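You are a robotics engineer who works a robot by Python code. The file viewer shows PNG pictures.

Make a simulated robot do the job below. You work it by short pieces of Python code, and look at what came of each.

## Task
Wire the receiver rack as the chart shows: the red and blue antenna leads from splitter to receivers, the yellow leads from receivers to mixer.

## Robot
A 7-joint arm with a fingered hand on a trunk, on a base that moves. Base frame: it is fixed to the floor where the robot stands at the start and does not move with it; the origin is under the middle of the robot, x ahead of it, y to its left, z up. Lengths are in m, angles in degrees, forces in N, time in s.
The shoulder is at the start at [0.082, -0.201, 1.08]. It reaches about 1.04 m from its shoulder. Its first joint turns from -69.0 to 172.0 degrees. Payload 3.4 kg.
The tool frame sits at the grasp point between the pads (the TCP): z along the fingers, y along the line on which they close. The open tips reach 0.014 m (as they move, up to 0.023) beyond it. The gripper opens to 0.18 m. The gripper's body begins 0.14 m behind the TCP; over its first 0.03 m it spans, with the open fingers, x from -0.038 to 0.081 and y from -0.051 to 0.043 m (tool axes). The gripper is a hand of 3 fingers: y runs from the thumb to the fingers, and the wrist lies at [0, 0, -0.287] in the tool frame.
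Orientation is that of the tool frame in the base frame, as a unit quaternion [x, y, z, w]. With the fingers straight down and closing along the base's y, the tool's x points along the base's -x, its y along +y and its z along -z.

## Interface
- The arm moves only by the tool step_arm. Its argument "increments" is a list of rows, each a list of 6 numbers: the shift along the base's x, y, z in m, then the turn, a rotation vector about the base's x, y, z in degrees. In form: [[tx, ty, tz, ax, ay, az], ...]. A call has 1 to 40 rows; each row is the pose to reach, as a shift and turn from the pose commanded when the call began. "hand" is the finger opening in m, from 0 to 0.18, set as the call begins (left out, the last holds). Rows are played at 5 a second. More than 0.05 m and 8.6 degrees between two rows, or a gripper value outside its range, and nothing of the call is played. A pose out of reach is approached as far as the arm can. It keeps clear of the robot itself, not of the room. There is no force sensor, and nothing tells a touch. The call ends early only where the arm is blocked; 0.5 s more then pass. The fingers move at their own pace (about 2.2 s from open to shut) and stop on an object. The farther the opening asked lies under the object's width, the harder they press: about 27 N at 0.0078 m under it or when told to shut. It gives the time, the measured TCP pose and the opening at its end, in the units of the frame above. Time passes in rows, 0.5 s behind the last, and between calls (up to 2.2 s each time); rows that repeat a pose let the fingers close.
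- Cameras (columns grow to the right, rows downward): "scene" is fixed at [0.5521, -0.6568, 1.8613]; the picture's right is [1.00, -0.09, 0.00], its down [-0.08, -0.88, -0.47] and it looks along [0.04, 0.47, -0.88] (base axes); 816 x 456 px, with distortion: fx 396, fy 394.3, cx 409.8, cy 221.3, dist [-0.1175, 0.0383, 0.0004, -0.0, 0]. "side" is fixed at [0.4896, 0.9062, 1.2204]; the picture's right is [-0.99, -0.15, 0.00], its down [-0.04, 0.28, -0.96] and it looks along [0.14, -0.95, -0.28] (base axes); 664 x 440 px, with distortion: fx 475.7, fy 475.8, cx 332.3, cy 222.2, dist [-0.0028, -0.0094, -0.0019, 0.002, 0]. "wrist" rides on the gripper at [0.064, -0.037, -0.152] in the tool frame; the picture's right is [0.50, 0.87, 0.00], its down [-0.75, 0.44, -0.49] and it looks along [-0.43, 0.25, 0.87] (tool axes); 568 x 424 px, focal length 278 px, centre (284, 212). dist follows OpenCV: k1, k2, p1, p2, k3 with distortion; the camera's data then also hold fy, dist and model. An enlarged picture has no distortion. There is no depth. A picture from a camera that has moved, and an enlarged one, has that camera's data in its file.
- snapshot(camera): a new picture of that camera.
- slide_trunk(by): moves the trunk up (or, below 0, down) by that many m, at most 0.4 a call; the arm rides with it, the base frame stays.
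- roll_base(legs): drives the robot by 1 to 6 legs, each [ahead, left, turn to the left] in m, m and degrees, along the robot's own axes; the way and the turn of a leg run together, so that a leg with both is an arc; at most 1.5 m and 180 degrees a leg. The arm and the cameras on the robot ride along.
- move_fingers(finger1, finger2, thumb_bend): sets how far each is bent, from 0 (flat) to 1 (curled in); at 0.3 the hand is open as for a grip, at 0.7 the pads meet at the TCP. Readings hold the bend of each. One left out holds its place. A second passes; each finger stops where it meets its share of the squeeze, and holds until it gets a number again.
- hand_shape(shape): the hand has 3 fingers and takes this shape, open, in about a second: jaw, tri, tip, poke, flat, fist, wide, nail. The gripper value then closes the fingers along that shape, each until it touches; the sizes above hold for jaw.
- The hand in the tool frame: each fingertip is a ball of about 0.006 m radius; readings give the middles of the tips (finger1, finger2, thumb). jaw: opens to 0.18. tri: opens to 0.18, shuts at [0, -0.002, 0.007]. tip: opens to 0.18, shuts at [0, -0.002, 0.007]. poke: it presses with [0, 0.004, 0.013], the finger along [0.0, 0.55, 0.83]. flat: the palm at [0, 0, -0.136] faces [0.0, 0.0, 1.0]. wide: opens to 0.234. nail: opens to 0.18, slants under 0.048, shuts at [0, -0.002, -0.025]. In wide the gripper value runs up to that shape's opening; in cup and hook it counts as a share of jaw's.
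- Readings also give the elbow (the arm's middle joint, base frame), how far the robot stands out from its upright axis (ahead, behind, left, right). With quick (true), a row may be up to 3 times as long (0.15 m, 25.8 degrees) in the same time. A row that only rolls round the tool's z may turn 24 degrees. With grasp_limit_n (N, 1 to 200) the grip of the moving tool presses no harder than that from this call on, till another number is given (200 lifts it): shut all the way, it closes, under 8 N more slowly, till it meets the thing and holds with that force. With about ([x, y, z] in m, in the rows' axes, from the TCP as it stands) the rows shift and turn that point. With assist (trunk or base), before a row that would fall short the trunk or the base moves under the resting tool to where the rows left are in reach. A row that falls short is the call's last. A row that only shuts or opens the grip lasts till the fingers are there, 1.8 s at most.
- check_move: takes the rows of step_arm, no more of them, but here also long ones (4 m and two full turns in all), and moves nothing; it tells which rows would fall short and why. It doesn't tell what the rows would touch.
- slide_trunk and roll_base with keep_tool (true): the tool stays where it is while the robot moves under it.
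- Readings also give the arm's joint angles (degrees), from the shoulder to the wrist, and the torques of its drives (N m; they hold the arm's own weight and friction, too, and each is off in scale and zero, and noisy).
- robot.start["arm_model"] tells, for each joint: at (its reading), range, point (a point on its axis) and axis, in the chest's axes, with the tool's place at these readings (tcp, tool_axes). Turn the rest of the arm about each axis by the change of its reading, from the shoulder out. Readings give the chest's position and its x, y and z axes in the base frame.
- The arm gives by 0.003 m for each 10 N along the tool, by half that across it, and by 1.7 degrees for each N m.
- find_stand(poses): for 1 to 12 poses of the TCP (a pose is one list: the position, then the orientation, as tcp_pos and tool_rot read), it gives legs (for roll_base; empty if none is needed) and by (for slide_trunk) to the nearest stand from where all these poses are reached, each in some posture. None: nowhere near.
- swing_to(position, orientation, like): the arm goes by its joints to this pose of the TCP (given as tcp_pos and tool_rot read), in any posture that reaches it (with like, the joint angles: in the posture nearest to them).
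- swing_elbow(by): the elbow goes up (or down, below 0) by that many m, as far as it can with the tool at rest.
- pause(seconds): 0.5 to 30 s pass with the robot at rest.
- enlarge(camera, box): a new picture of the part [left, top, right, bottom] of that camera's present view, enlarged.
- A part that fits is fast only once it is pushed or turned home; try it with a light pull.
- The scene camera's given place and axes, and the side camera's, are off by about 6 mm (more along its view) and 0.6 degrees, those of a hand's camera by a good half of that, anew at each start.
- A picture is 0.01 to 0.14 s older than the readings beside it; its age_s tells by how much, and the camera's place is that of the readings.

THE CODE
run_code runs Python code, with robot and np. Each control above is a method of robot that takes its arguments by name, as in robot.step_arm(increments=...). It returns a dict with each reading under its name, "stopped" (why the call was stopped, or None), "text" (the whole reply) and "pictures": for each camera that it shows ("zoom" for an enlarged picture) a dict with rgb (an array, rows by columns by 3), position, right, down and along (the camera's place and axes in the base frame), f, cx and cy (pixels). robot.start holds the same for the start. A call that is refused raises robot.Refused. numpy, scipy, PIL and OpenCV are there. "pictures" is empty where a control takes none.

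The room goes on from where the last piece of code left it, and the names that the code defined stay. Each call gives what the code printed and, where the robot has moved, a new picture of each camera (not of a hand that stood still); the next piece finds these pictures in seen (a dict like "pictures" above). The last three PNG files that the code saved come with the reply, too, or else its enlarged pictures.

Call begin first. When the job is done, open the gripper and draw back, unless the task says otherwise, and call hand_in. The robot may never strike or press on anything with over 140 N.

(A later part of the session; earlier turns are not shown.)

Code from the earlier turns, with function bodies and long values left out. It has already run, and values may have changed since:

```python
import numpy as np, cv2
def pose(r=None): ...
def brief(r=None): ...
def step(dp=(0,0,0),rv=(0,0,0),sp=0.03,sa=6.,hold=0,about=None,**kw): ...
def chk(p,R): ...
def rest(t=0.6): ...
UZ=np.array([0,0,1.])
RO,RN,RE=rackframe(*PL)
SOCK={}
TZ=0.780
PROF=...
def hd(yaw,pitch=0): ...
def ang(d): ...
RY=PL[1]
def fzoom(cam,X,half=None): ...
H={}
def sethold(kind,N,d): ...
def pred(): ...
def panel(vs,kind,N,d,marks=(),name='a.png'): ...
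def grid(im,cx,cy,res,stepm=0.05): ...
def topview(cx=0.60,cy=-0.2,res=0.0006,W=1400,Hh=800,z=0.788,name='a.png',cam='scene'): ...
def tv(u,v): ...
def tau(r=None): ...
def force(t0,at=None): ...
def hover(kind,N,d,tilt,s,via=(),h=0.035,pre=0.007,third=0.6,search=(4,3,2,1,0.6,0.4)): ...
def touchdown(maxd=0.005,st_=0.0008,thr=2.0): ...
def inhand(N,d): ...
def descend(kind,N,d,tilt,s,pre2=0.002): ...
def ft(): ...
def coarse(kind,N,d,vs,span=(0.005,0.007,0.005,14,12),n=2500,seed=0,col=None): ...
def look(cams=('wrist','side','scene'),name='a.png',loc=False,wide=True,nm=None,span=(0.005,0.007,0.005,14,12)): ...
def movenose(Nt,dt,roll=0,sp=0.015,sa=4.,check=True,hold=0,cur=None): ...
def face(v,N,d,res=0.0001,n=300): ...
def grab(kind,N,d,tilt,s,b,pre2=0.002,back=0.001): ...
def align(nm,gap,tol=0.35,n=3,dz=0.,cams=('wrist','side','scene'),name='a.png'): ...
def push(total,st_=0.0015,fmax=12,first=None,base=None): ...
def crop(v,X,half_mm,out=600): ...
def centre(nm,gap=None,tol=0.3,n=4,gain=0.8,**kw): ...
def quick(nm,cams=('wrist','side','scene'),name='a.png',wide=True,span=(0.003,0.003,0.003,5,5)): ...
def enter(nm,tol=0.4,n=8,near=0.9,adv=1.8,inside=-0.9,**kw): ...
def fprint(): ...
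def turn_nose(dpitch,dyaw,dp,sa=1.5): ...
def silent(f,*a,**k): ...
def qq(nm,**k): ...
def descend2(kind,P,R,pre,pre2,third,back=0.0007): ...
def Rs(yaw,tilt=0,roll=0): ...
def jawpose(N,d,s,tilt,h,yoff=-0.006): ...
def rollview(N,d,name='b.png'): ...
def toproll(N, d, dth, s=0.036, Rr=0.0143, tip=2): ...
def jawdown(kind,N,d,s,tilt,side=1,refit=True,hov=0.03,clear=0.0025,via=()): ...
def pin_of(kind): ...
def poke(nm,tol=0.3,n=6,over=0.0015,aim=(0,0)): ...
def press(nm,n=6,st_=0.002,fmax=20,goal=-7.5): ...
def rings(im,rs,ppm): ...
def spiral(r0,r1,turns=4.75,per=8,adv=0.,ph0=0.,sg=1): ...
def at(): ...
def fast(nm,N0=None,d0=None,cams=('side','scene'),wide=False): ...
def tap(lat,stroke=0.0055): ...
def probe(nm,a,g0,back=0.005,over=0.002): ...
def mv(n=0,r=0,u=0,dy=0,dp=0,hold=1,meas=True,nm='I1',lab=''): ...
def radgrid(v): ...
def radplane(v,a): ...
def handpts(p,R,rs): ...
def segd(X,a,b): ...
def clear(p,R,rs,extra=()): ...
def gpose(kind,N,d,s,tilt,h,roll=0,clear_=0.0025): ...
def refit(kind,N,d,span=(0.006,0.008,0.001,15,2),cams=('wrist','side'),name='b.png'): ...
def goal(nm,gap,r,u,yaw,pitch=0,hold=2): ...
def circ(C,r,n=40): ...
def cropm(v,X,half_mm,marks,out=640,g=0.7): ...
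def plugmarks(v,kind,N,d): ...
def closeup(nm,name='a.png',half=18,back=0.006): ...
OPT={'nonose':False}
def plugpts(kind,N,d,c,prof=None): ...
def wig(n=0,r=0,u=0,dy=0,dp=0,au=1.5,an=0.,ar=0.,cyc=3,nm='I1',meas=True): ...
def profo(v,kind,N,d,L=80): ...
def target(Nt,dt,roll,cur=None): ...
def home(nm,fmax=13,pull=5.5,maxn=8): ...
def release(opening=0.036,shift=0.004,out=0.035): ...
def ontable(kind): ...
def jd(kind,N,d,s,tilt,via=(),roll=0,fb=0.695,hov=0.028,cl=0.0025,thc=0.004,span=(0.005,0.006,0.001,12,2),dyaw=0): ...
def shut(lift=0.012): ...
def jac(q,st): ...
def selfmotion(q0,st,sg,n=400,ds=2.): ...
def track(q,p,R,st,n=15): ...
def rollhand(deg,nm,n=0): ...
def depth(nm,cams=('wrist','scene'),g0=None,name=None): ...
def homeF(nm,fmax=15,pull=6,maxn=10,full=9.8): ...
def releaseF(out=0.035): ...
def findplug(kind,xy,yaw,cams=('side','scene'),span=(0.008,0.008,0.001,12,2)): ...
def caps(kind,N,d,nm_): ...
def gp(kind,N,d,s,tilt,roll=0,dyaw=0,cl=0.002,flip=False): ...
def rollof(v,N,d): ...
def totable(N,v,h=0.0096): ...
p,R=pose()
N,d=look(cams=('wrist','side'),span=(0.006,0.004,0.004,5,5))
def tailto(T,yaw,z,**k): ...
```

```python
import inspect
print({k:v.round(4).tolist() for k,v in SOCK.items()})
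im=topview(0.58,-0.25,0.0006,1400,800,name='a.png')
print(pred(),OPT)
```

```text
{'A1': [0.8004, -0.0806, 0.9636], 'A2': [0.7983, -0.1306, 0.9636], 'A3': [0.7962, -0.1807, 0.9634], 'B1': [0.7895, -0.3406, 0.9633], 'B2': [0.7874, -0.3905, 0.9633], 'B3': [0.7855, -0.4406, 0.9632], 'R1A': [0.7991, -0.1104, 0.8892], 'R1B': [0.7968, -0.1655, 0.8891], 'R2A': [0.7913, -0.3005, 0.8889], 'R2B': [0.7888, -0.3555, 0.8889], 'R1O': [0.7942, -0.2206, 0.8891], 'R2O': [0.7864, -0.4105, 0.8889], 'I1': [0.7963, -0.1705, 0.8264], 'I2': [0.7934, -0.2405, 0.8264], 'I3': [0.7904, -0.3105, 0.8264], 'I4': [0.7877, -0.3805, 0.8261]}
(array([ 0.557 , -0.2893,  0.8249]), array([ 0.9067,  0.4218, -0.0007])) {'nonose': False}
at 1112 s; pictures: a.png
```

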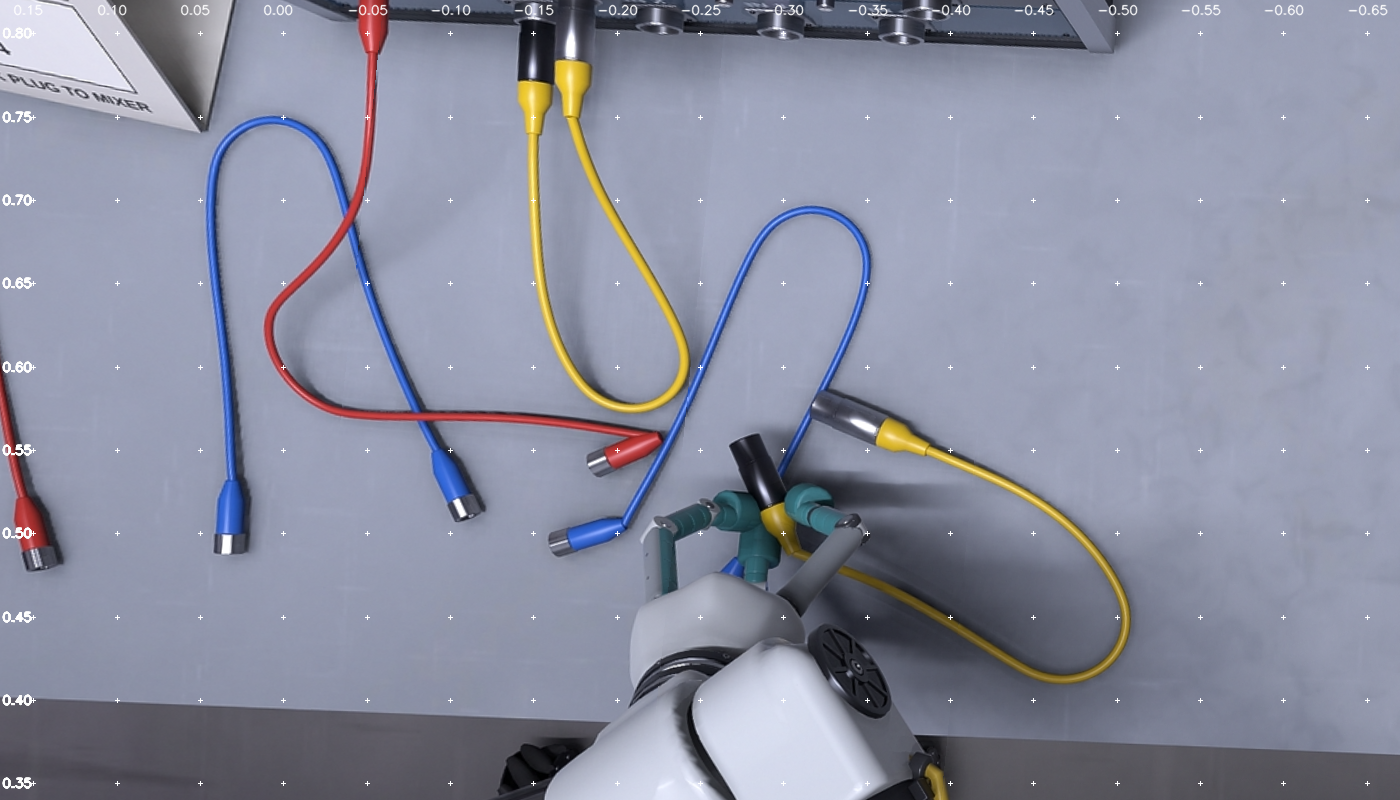

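```python
r=movenose(np.array([0.65,-0.29,0.84]),hd(5),sp=0.012);rest();brief()
im=topview(0.58,-0.30,0.0006,1200,800,name='a.png')
```

```text
t 1115.2 tcp [0.598, -0.285, 0.8462] q [62.5, 62.9, -66.0, 103.2, -117.8, 69.4, 124.8] bend [0.71, 0.7, 0.61] stopped None
at 1115 s; pictures: scene, wrist, side, a.png
```

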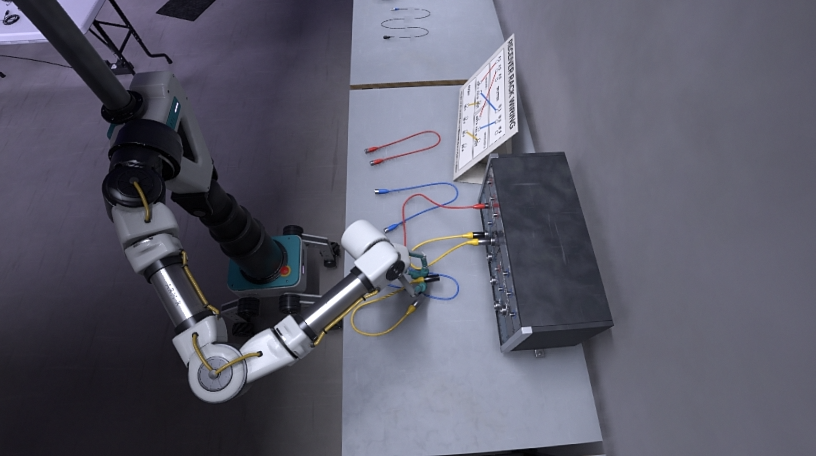

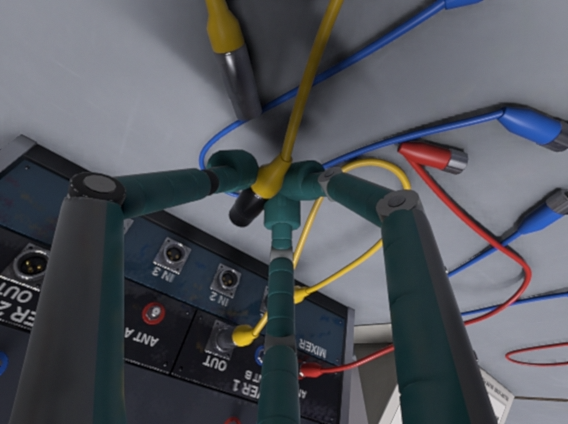

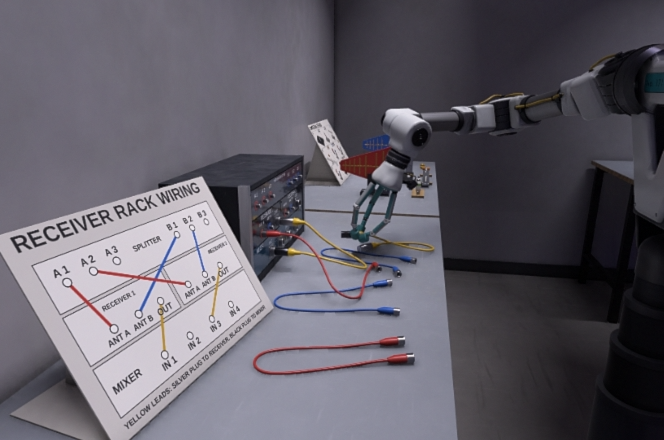

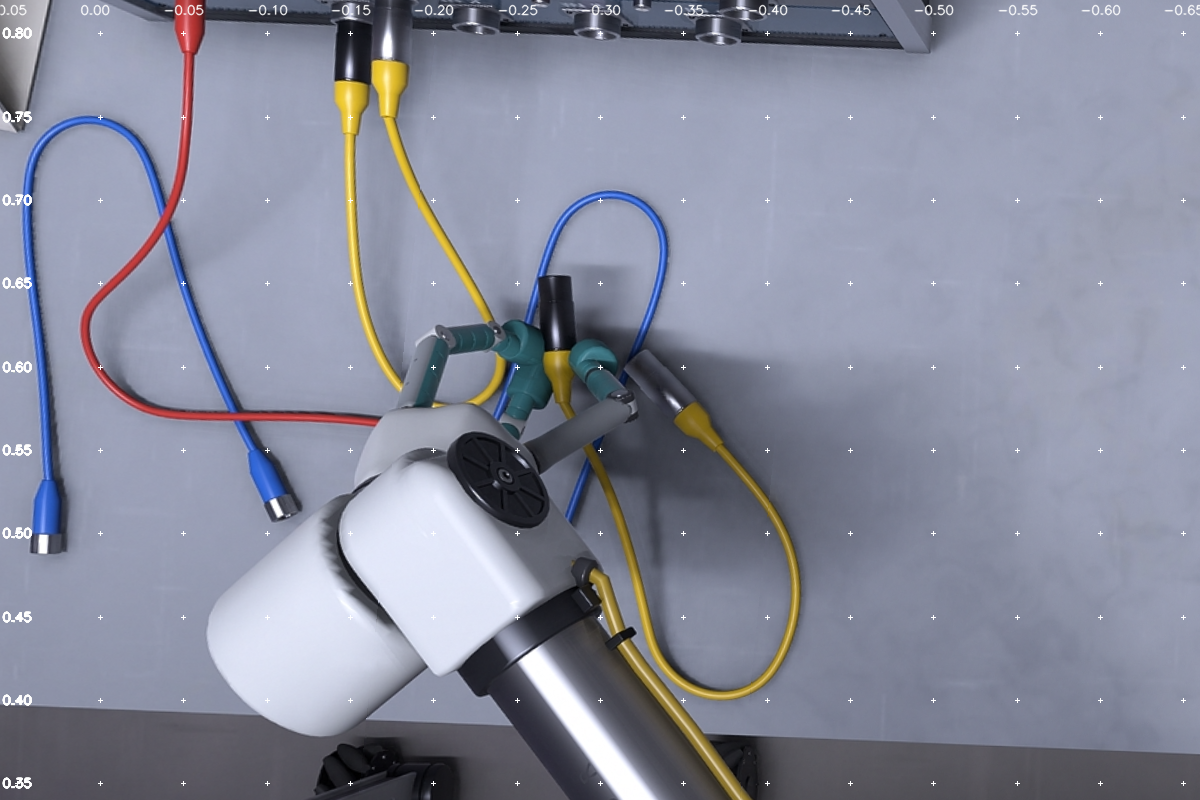

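```python
r=movenose(np.array([0.72,-0.375,0.845]),hd(-5),sp=0.012);rest();brief()
im=topview(0.58,-0.35,0.0006,1200,800,name='a.png')
```

```text
t 1118.8 tcp [0.6725, -0.3599, 0.851] q [64.7, 58.9, -63.7, 85.9, -116.8, 69.5, 120.5] bend [0.71, 0.7, 0.61] stopped None
at 1119 s; pictures: scene, wrist, side, a.png
```

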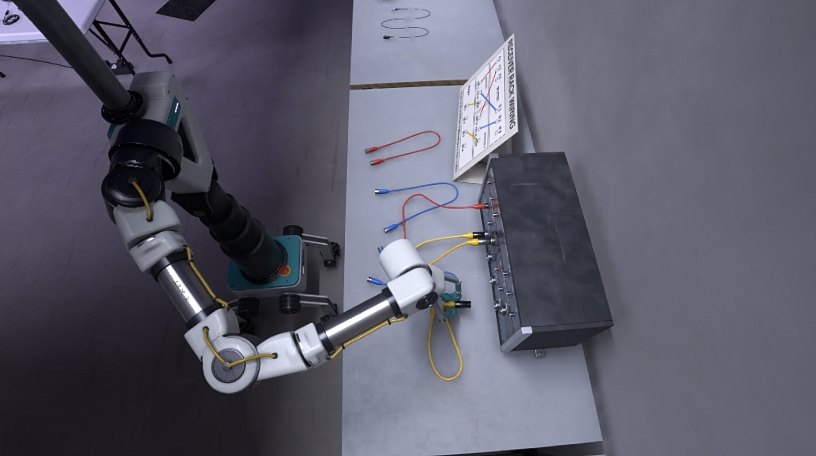

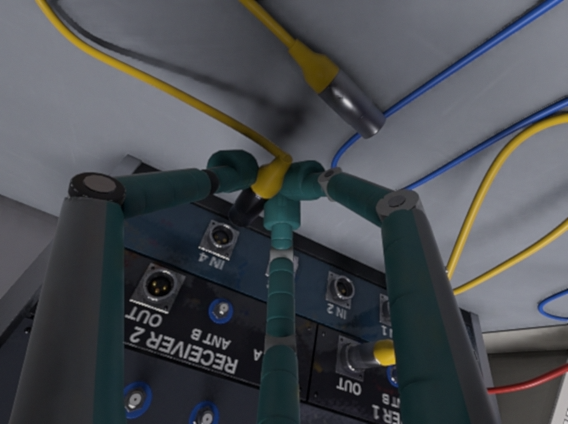

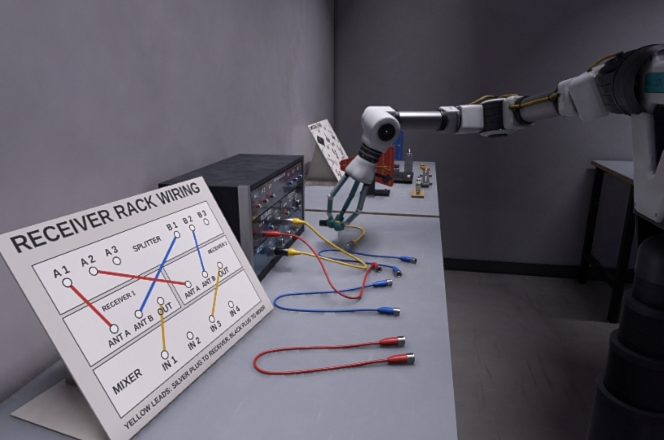

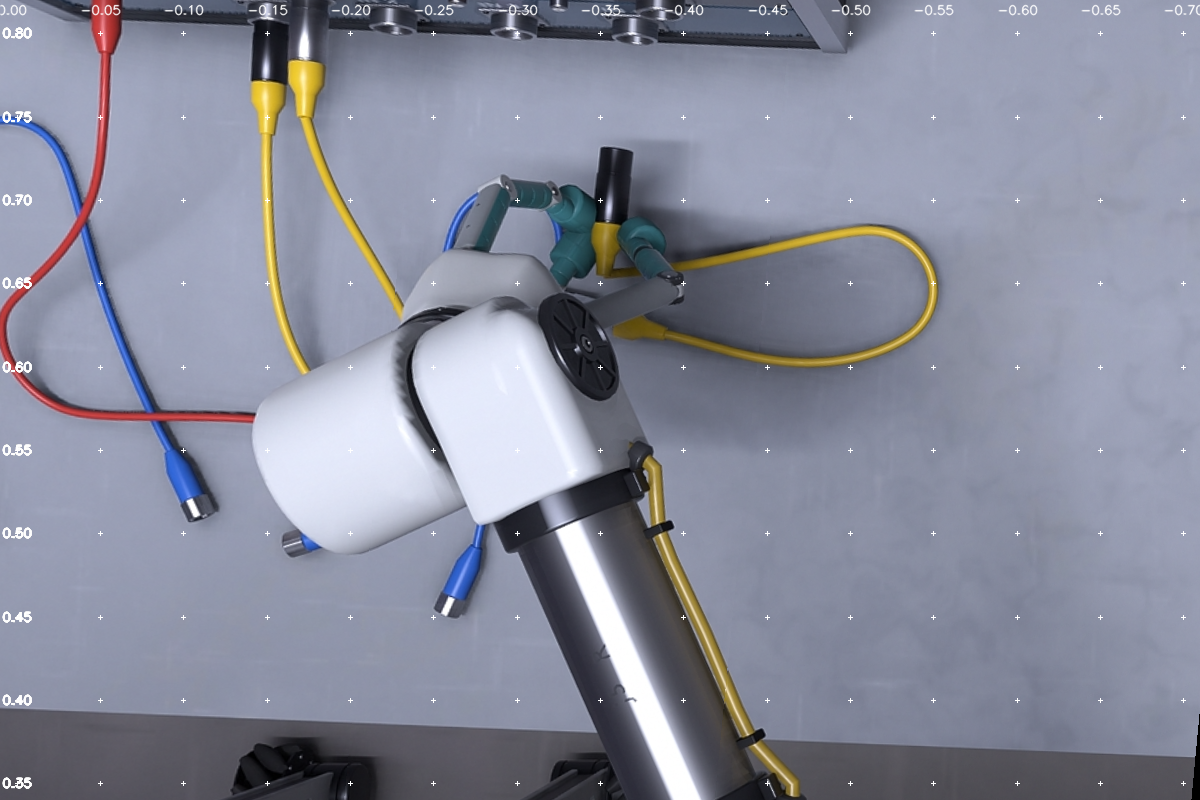

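```python
r=tailto((0.62,-0.345),0,0.865,sp=0.012)
r=tailto((0.56,-0.335),10,0.85,sp=0.012)
r=tailto((0.53,-0.32),15,0.825,sp=0.010);rest();brief()
im=topview(0.58,-0.35,0.0006,1200,800,name='a.png')
```

```text
t 1125.5 tcp [0.5476, -0.3054, 0.8323] q [57.1, 71.8, -65.7, 107.9, -112.2, 61.3, 112.2] bend [0.71, 0.7, 0.61] stopped None
at 1126 s; pictures: scene, wrist, side, a.png
```

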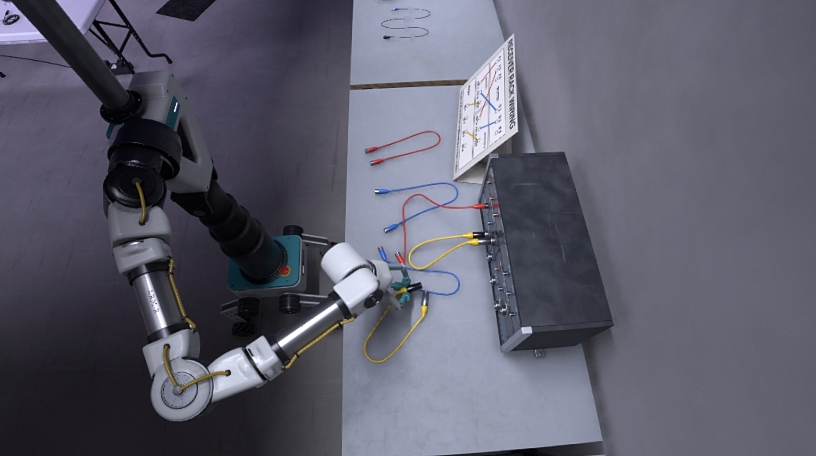

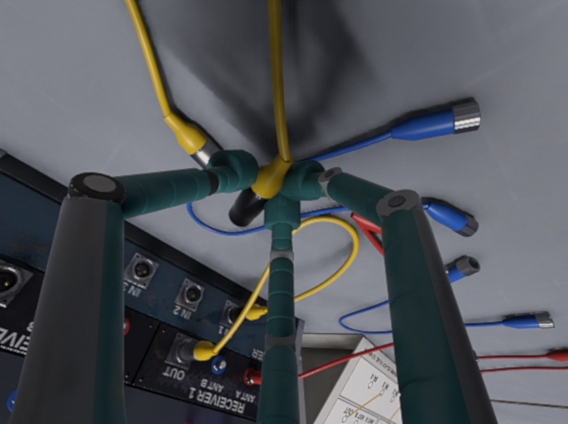

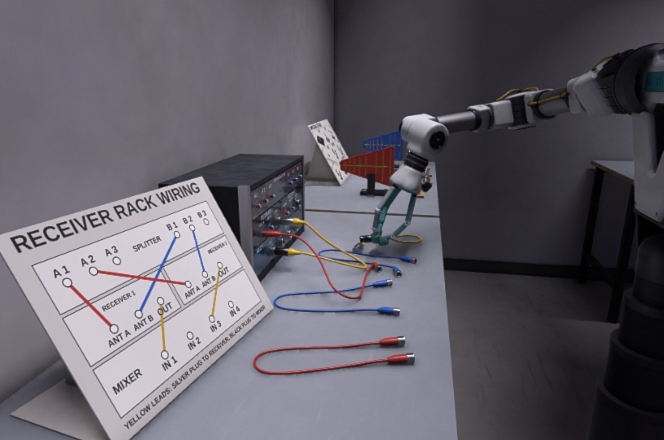

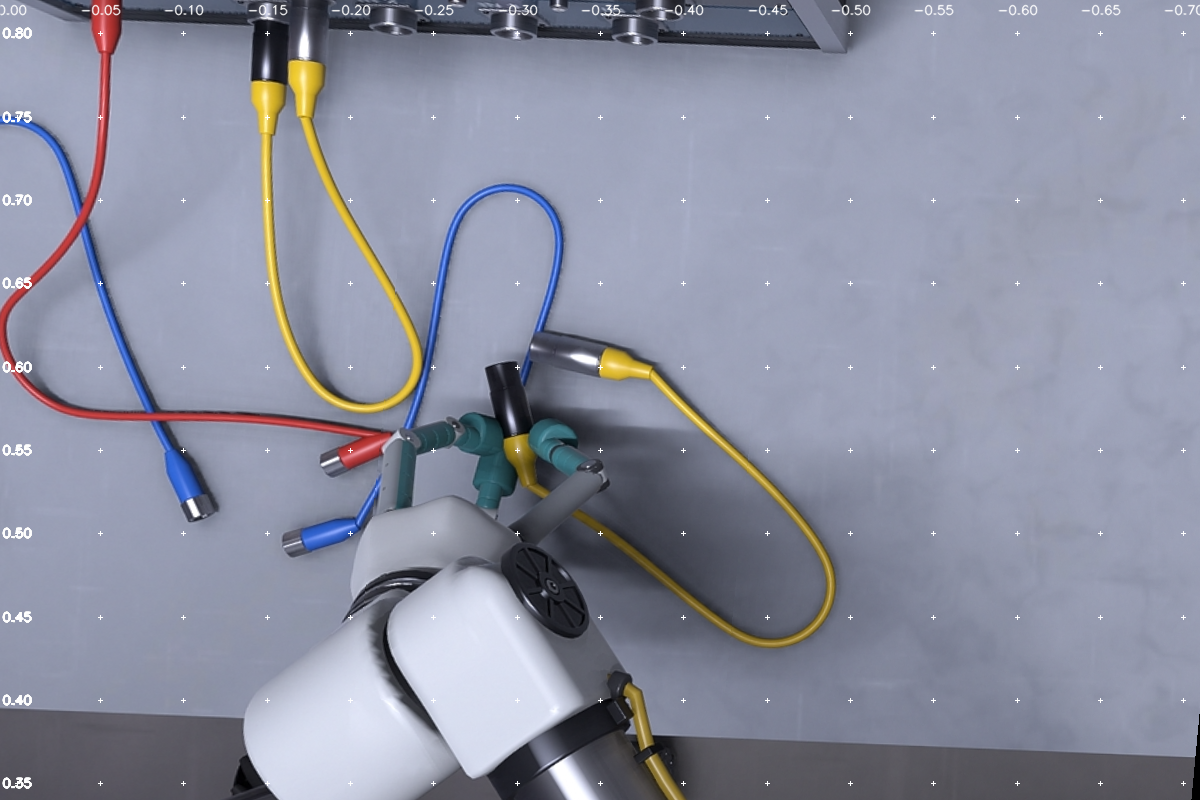

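```python
Hs=dict(H)
N,d,vs=findplug('X',(0.612,-0.308),80);print(N,ang(d));rollview(N,d,'b.png')
H.update(Hs)
r=tailto((0.56,-0.285),10,0.83,sp=0.012)
r=tailto((0.64,-0.275),0,0.83,sp=0.012);rest();brief()
im=topview(0.58,-0.35,0.0006,1200,800,name='a.png')
```

```text
fit N [ 0.6126 -0.3109  0.7902] yaw,pitch [77.2  1.2] sd [0.05 0.06 0.08 0.07 0.14] n [84, 82] inl 116
[ 0.6126 -0.3109  0.7902] (np.float64(77.22631579087852), np.float64(1.1950788027813928))
t 1130.5 tcp [0.6614, -0.2664, 0.8358] q [64.0, 52.8, -65.2, 91.2, -121.4, 71.6, 126.4] bend [0.71, 0.7, 0.61] stopped None
at 1130 s; pictures: scene, wrist, side, b.png, a.png
```

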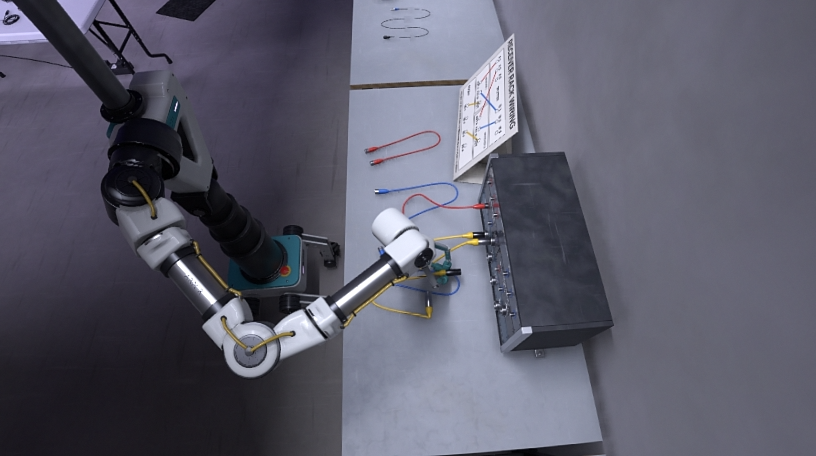

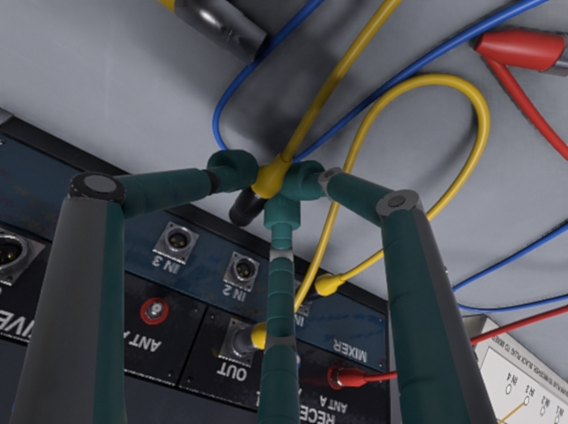

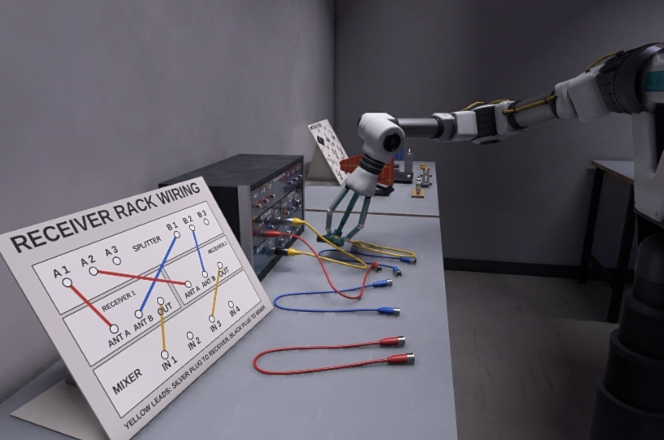

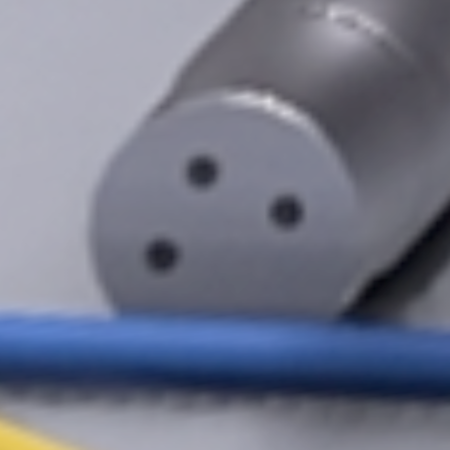

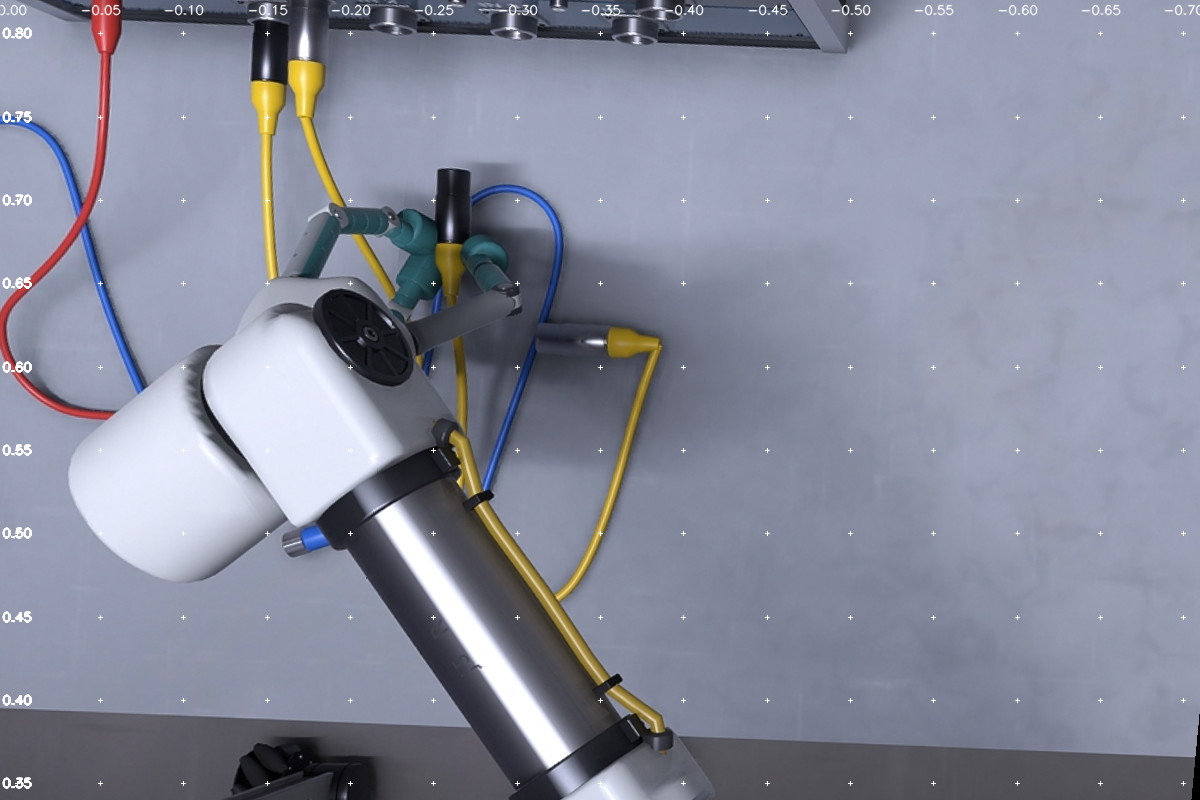

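```python
nm='I3'
r=movenose(SOCK[nm]-RN*0.016+RE*0.002+UZ*0.0016,hd(RY-22),sp=0.010,hold=2);rest();brief()
OPT['nonose']=False
e=quick(nm,span=(0.005,0.005,0.005,8,8));print(clear(*pose(),(0.003,0.005,0.02)))
for ro in (20,30,40,45,50,55):
    p,R=target(SOCK[nm]+RN*0.0085,hd(RY),ro);P=handpts(p,R,(0.003,0.005,0.02));print(ro,clear(p,R,(0.003,0.005,0.02)),'table',round(((P[:,2]-P[:,3]).min()-TZ)*1e3,1),chk(p,R))
```

```text
t 1133.7 tcp [0.7341, -0.2806, 0.8338] q [68.4, 40.0, -64.3, 73.5, -130.3, 79.1, 144.1] bend [0.71, 0.7, 0.61] stopped None
locate n 11 corr [-0.32 -0.25  0.42 -0.01  0.02  0.06] med res mm 0.02
fit N [ 0.775  -0.3118  0.8267] yaw,pitch [-25.1  -0.9] sd [0.05 0.07 0.1  0.08 0.11] n [36, 19, 64] inl 90
  tips (s,left,up) f1 [49.8, 13.7, -1.3] f2 [44.6, 13.5, -0.1] th [47.9, -11.0, 2.0] rel tilt 25.2 t 1134.2
I3 {'right': 1.92, 'up': 0.33, 'gap': 15.25, 'yaw': -22.8, 'pitch': -0.9}
{'R1Oc': 3.8, 'R1O': 28.7, 'I3': 34.5, 'R2A': 36.5}
20 {'R2A': 17.6, 'I3': 18.2, 'rack': 26.5, 'I4': 43.0} table 30.4 every row is in reach
fingertips at the last pose, as now bent (base frame): [[0.75, -0.296, 0.831], [0.755, -0.297, 0.832], [0.751, -0.32, 0.826]]
30 {'I3': 18.2, 'R2A': 18.6, 'rack': 26.5, 'R2B': 39.9} table 28.1 every row is in reach
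fingertips at the last pose, as now bent (base frame): [[0.749, -0.297, 0.833], [0.755, -0.298, 0.835], [0.751, -0.319, 0.824]]
40 {'I3': 18.2, 'R2A': 21.9, 'rack': 26.5, 'R2B': 30.4} table 24.7 every row is in reach
fingertips at the last pose, as now bent (base frame): [[0.749, -0.298, 0.835], [0.755, -0.299, 0.837], [0.751, -0.318, 0.822]]
45 {'I3': 18.2, 'R2A': 24.2, 'R2B': 26.2, 'rack': 26.5} table 22.9 every row is in reach
fingertips at the last pose, as now bent (base frame): [[0.749, -0.299, 0.836], [0.755, -0.3, 0.837], [0.751, -0.318, 0.821]]
50 {'I3': 18.2, 'R2B': 22.8, 'R2A': 26.3, 'rack': 26.5} table 21.1 every row is in reach
fingertips at the last pose, as now bent (base frame): [[0.749, -0.3, 0.837], [0.755, -0.301, 0.838], [0.751, -0.317, 0.821]]
55 {'I3': 18.2, 'R2B': 20.4, 'rack': 26.5, 'R2A': 28.7} table 19.5 every row is in reach
fingertips at the last pose, as now bent (base frame): [[0.749, -0.3, 0.838], [0.755, -0.302, 0.839], [0.751, -0.317, 0.82]]
at 1134 s; pictures: scene, wrist, side, a.png
```

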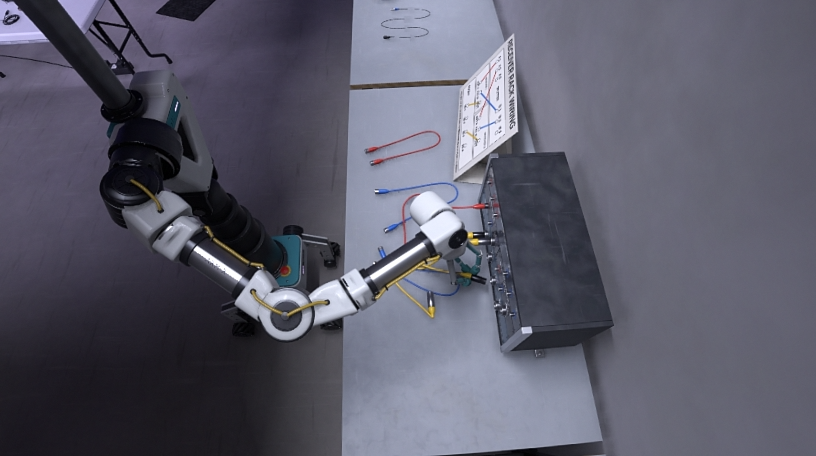

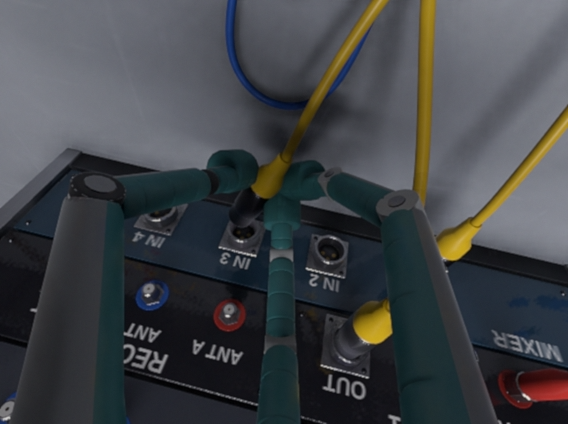

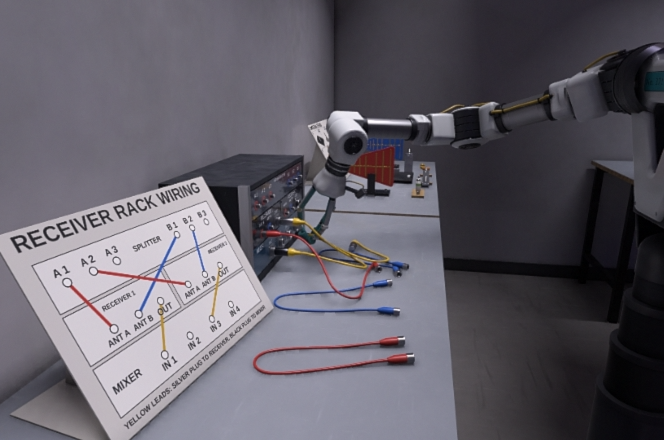

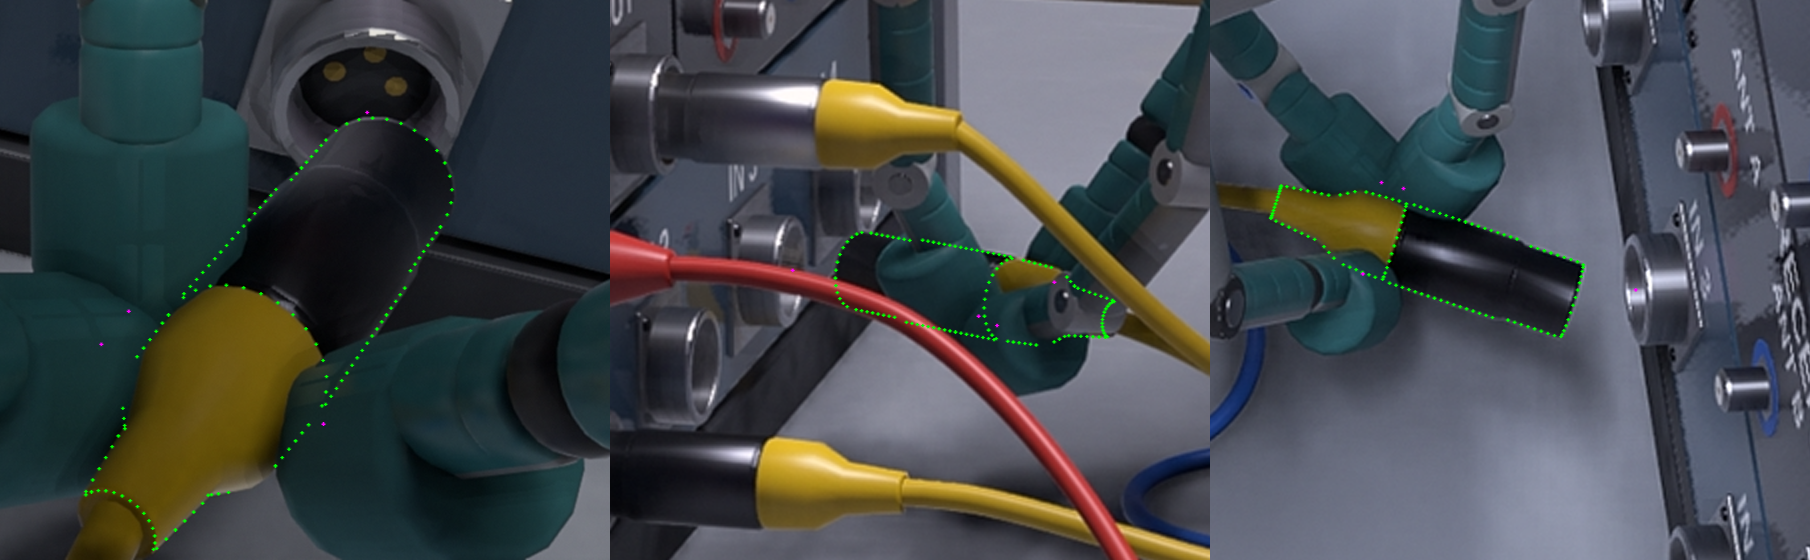

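```python
OPT['nonose']=True
e=goal(nm,5.5,1.8,0,-22);H['t0']=tau()
e=goal(nm,1.3,1.6,0,-22);fprint()
e=mv(r=-(e['right']+0.3),u=-e['up'],nm=nm)
closeup(nm,'b.png')
```

```text
goal (5.5, 1.8, 0, -22)    {'right': 3.36, 'up': 3.7, 'gap': 4.11, 'yaw': -23.6, 'pitch': 5.0} [33, 11, 19] inl 54 | s  [51.6
goal (1.3, 1.6, 0, -22)    {'right': 3.47, 'up': 5.39, 'gap': 2.08, 'yaw': -24.1, 'pitch': 6.3} [24, 15, 34] inl 62 | s  [53.0
   F(back,right,up) [0.1 0.1 0.1] [[0.0027, 0.003, 0.0071], [0.0, -0.0217, 0.0049]]
 (0, np.float64(-3.77), np.float64(-5.39), 0, 0) [2.1 0.8 1.3]    {'right': 2.11, 'up': 6.73, 'gap': 3.83, 'yaw': -25.8, 'pitch': 9.8} [15, 12, 29] inl 52 | s  [54.8
at 1140 s; pictures: scene, wrist, side, a.png, b.png
```

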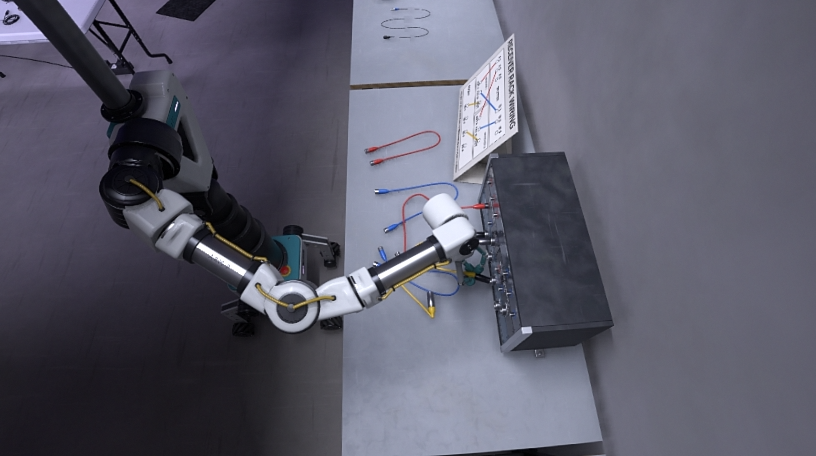

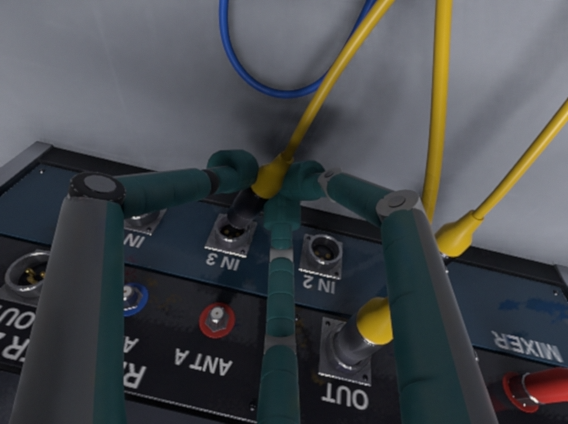

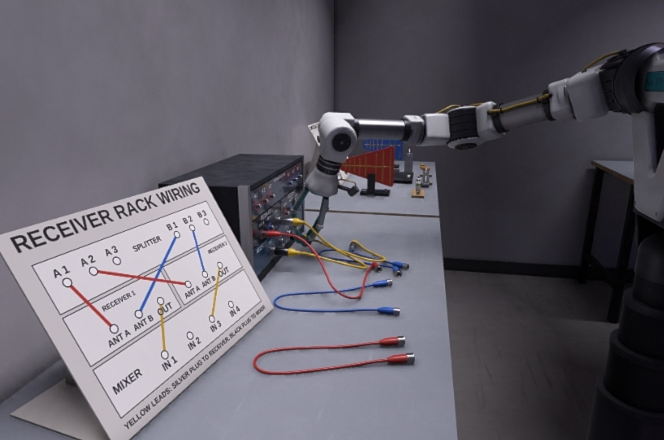

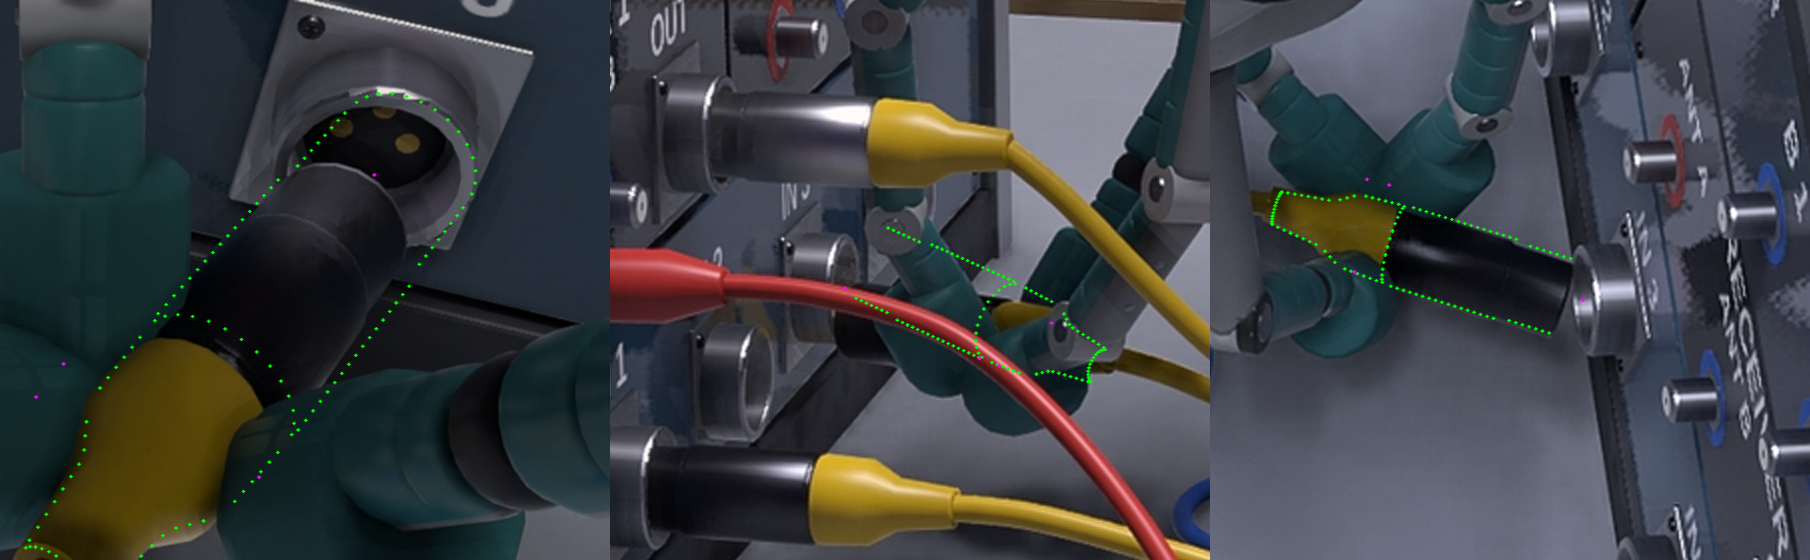

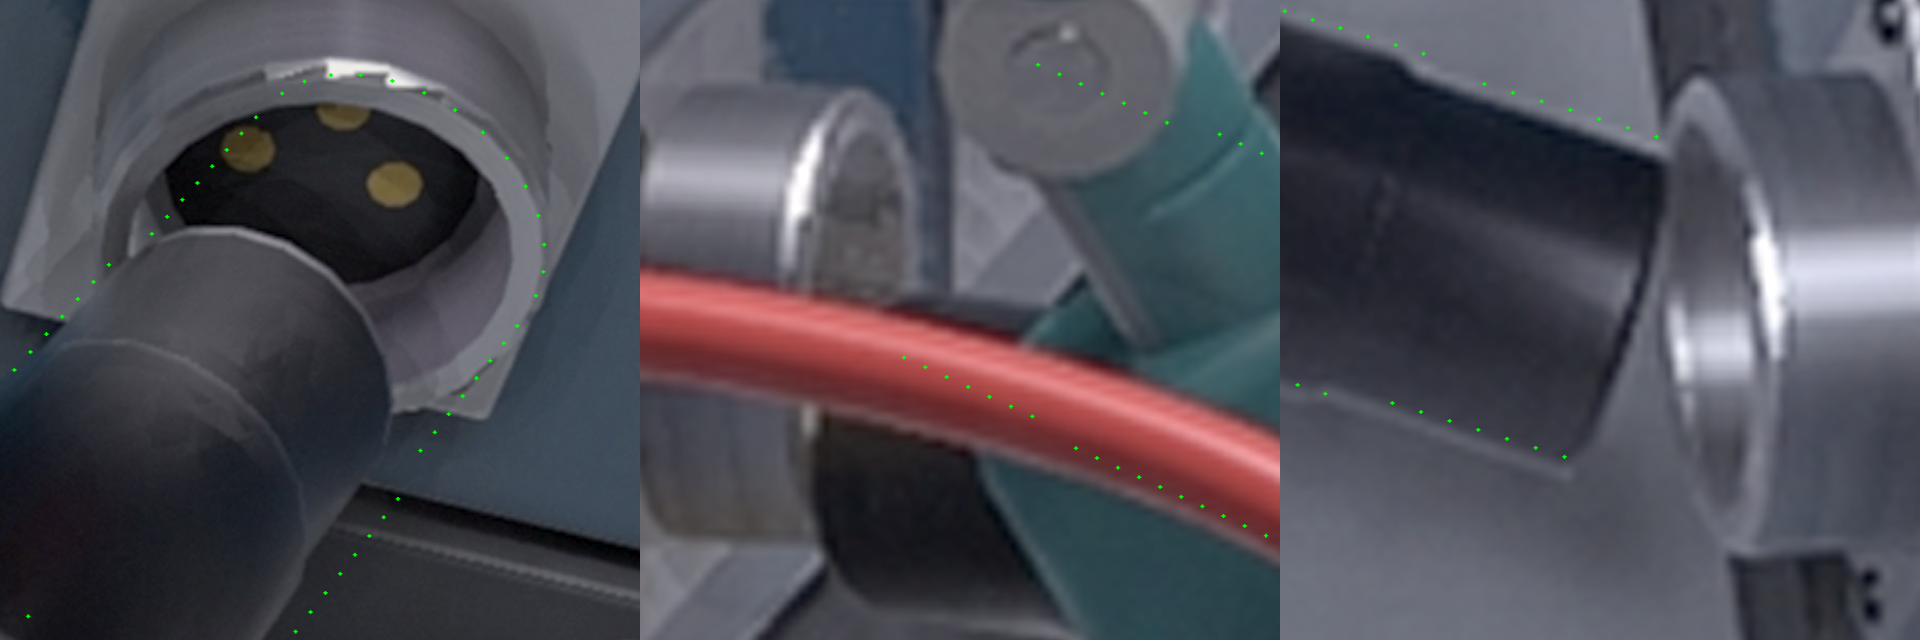

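```python
step(-RN*0.011,sp=0.004,hold=1);step(UZ*0.008,sp=0.004,hold=1);fprint()
OPT['nonose']=False
N0=SOCK[nm]-RN*0.014+UZ*0.000;sethold('X',N0,hd(RY-22,-8))
e=quick(nm,cams=('wrist','scene'),span=(0.006,0.006,0.006,8,10))
e=quick(nm,cams=('wrist','scene'),wide=False)
```

```text
F(back,right,up) [-0.6  0.2 -0.5] [[0.0027, 0.003, 0.0071], [0.0, -0.0217, 0.0049]]
locate n 10 corr [-0.36 -0.46 -0.21  0.04 -0.05  0.07] med res mm 0.018
fit N [ 0.7762 -0.3064  0.8259] yaw,pitch [-23.5  -5.3] sd [0.05 0.05 0.1  0.07 0.09] n [31, 61] inl 83
  tips (s,left,up) f1 [49.9, 13.9, -0.6] f2 [44.7, 13.7, 0.7] th [47.6, -10.8, 2.5] rel tilt 25.5 t 1143.2
I3 {'right': -3.5, 'up': -0.53, 'gap': 14.36, 'yaw': -21.1, 'pitch': -5.3}
locate n 10 corr [-0.37 -0.44 -0.32  0.01 -0.05  0.06] med res mm 0.014
fit N [ 0.7761 -0.3063  0.8258] yaw,pitch [-23.5  -5.3] sd [0.05 0.05 0.08 0.06 0.11] n [41, 61] inl 93
  tips (s,left,up) f1 [49.9, 13.8, -0.6] f2 [44.6, 13.7, 0.7] th [47.6, -10.8, 2.6] rel tilt 25.5 t 1143.7
I3 {'right': -3.55, 'up': -0.57, 'gap': 14.4, 'yaw': -21.1, 'pitch': -5.3}
at 1144 s; pictures: scene, wrist, side, a.png
```

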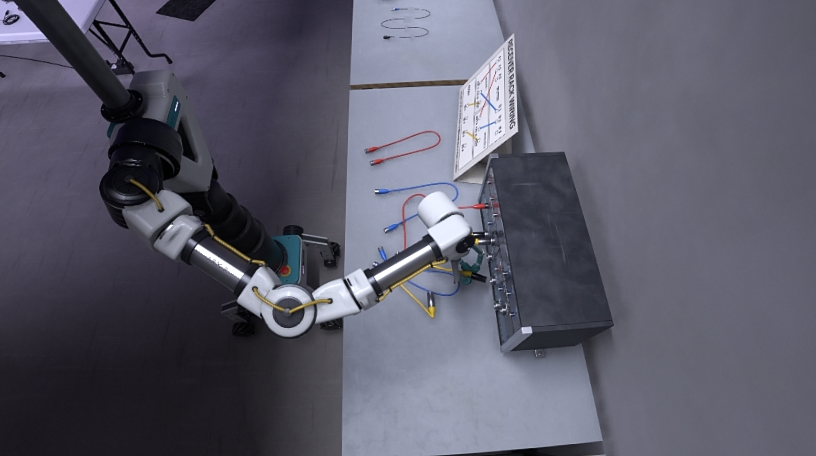

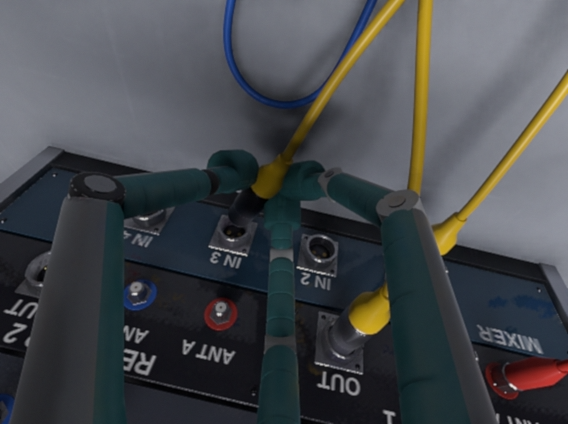

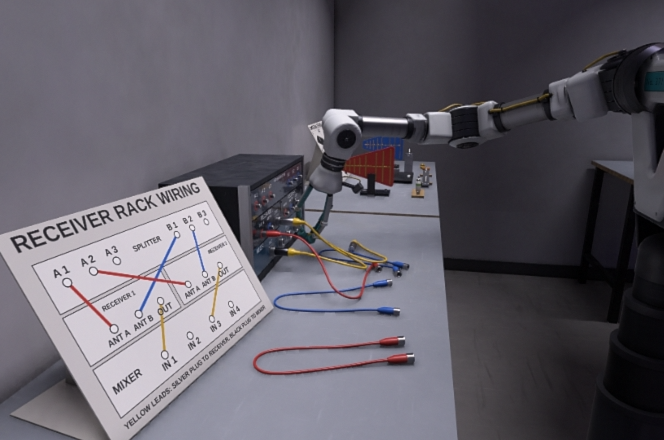

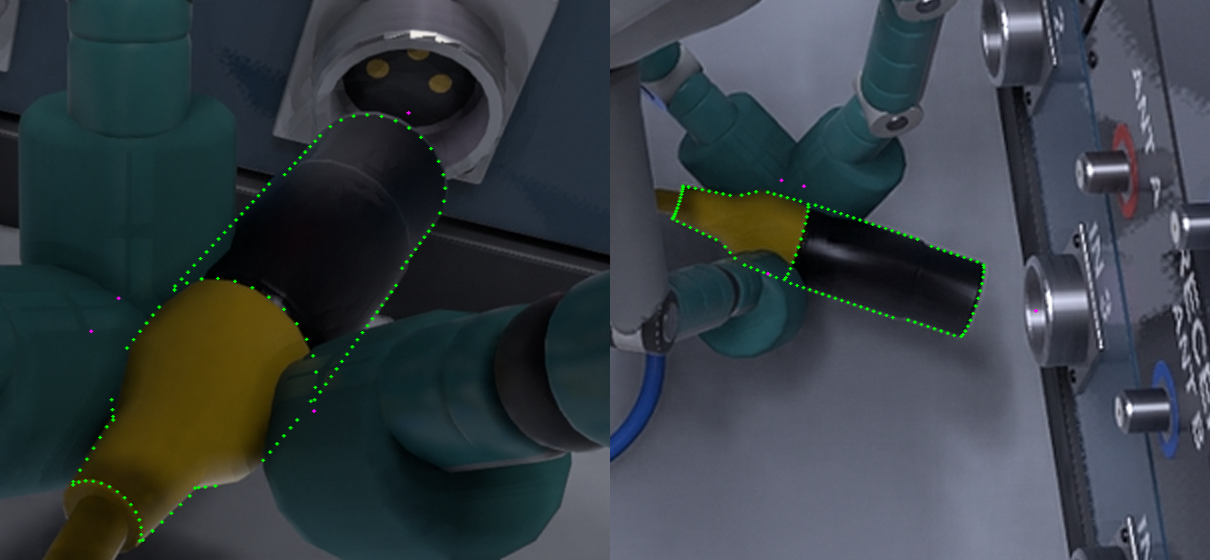

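```python
QQ=dict(cams=('wrist','scene'),wide=False)
def qq(nm,**k):
    kk=dict(QQ);kk.update(k)
    e=silent(quick,nm,**kk);L=H['log'].split('\n');inl=[l for l in L if l.startswith('fit')][0].split(' n ')[-1]
    tl=[l for l in L if 'tips' in l][0]
    print('   ',{a:float(b) for a,b in e.items()},inl,'| f1',tl.split('f1')[1].split(']')[0]+'] tilt',tl.split('rel tilt')[1].split()[0]);return e
e=goal(nm,8,1.8,0,-22);H['t0']=tau()
e=goal(nm,4.5,1.8,0,-22)
e=goal(nm,1.5,1.6,0,-22);fprint()
closeup(nm,'b.png')
```

```text
goal (8, 1.8, 0, -22)    {'right': 2.14, 'up': 0.94, 'gap': 8.25, 'yaw': -22.2, 'pitch': 0.9} [39, 53] inl 70 | f1  [49.9, 14.2, -1.0] tilt 24.9
goal (4.5, 1.8, 0, -22)    {'right': 1.76, 'up': -0.53, 'gap': 3.96, 'yaw': -21.7, 'pitch': 0.1} [41, 51] inl 84 | f1  [51.0, 13.5, 0.1] tilt 24.7
goal (1.5, 1.6, 0, -22)    {'right': 1.34, 'up': 0.29, 'gap': 1.23, 'yaw': -22.3, 'pitch': -0.4} [39, 53] inl 71 | f1  [50.4, 13.7, -1.4] tilt 24.7
   F(back,right,up) [0.4 0.2 0.6] [[0.0027, 0.003, 0.0071], [0.0, -0.0217, 0.0049]]
at 1148 s; pictures: scene, wrist, side, a.png, b.png
```

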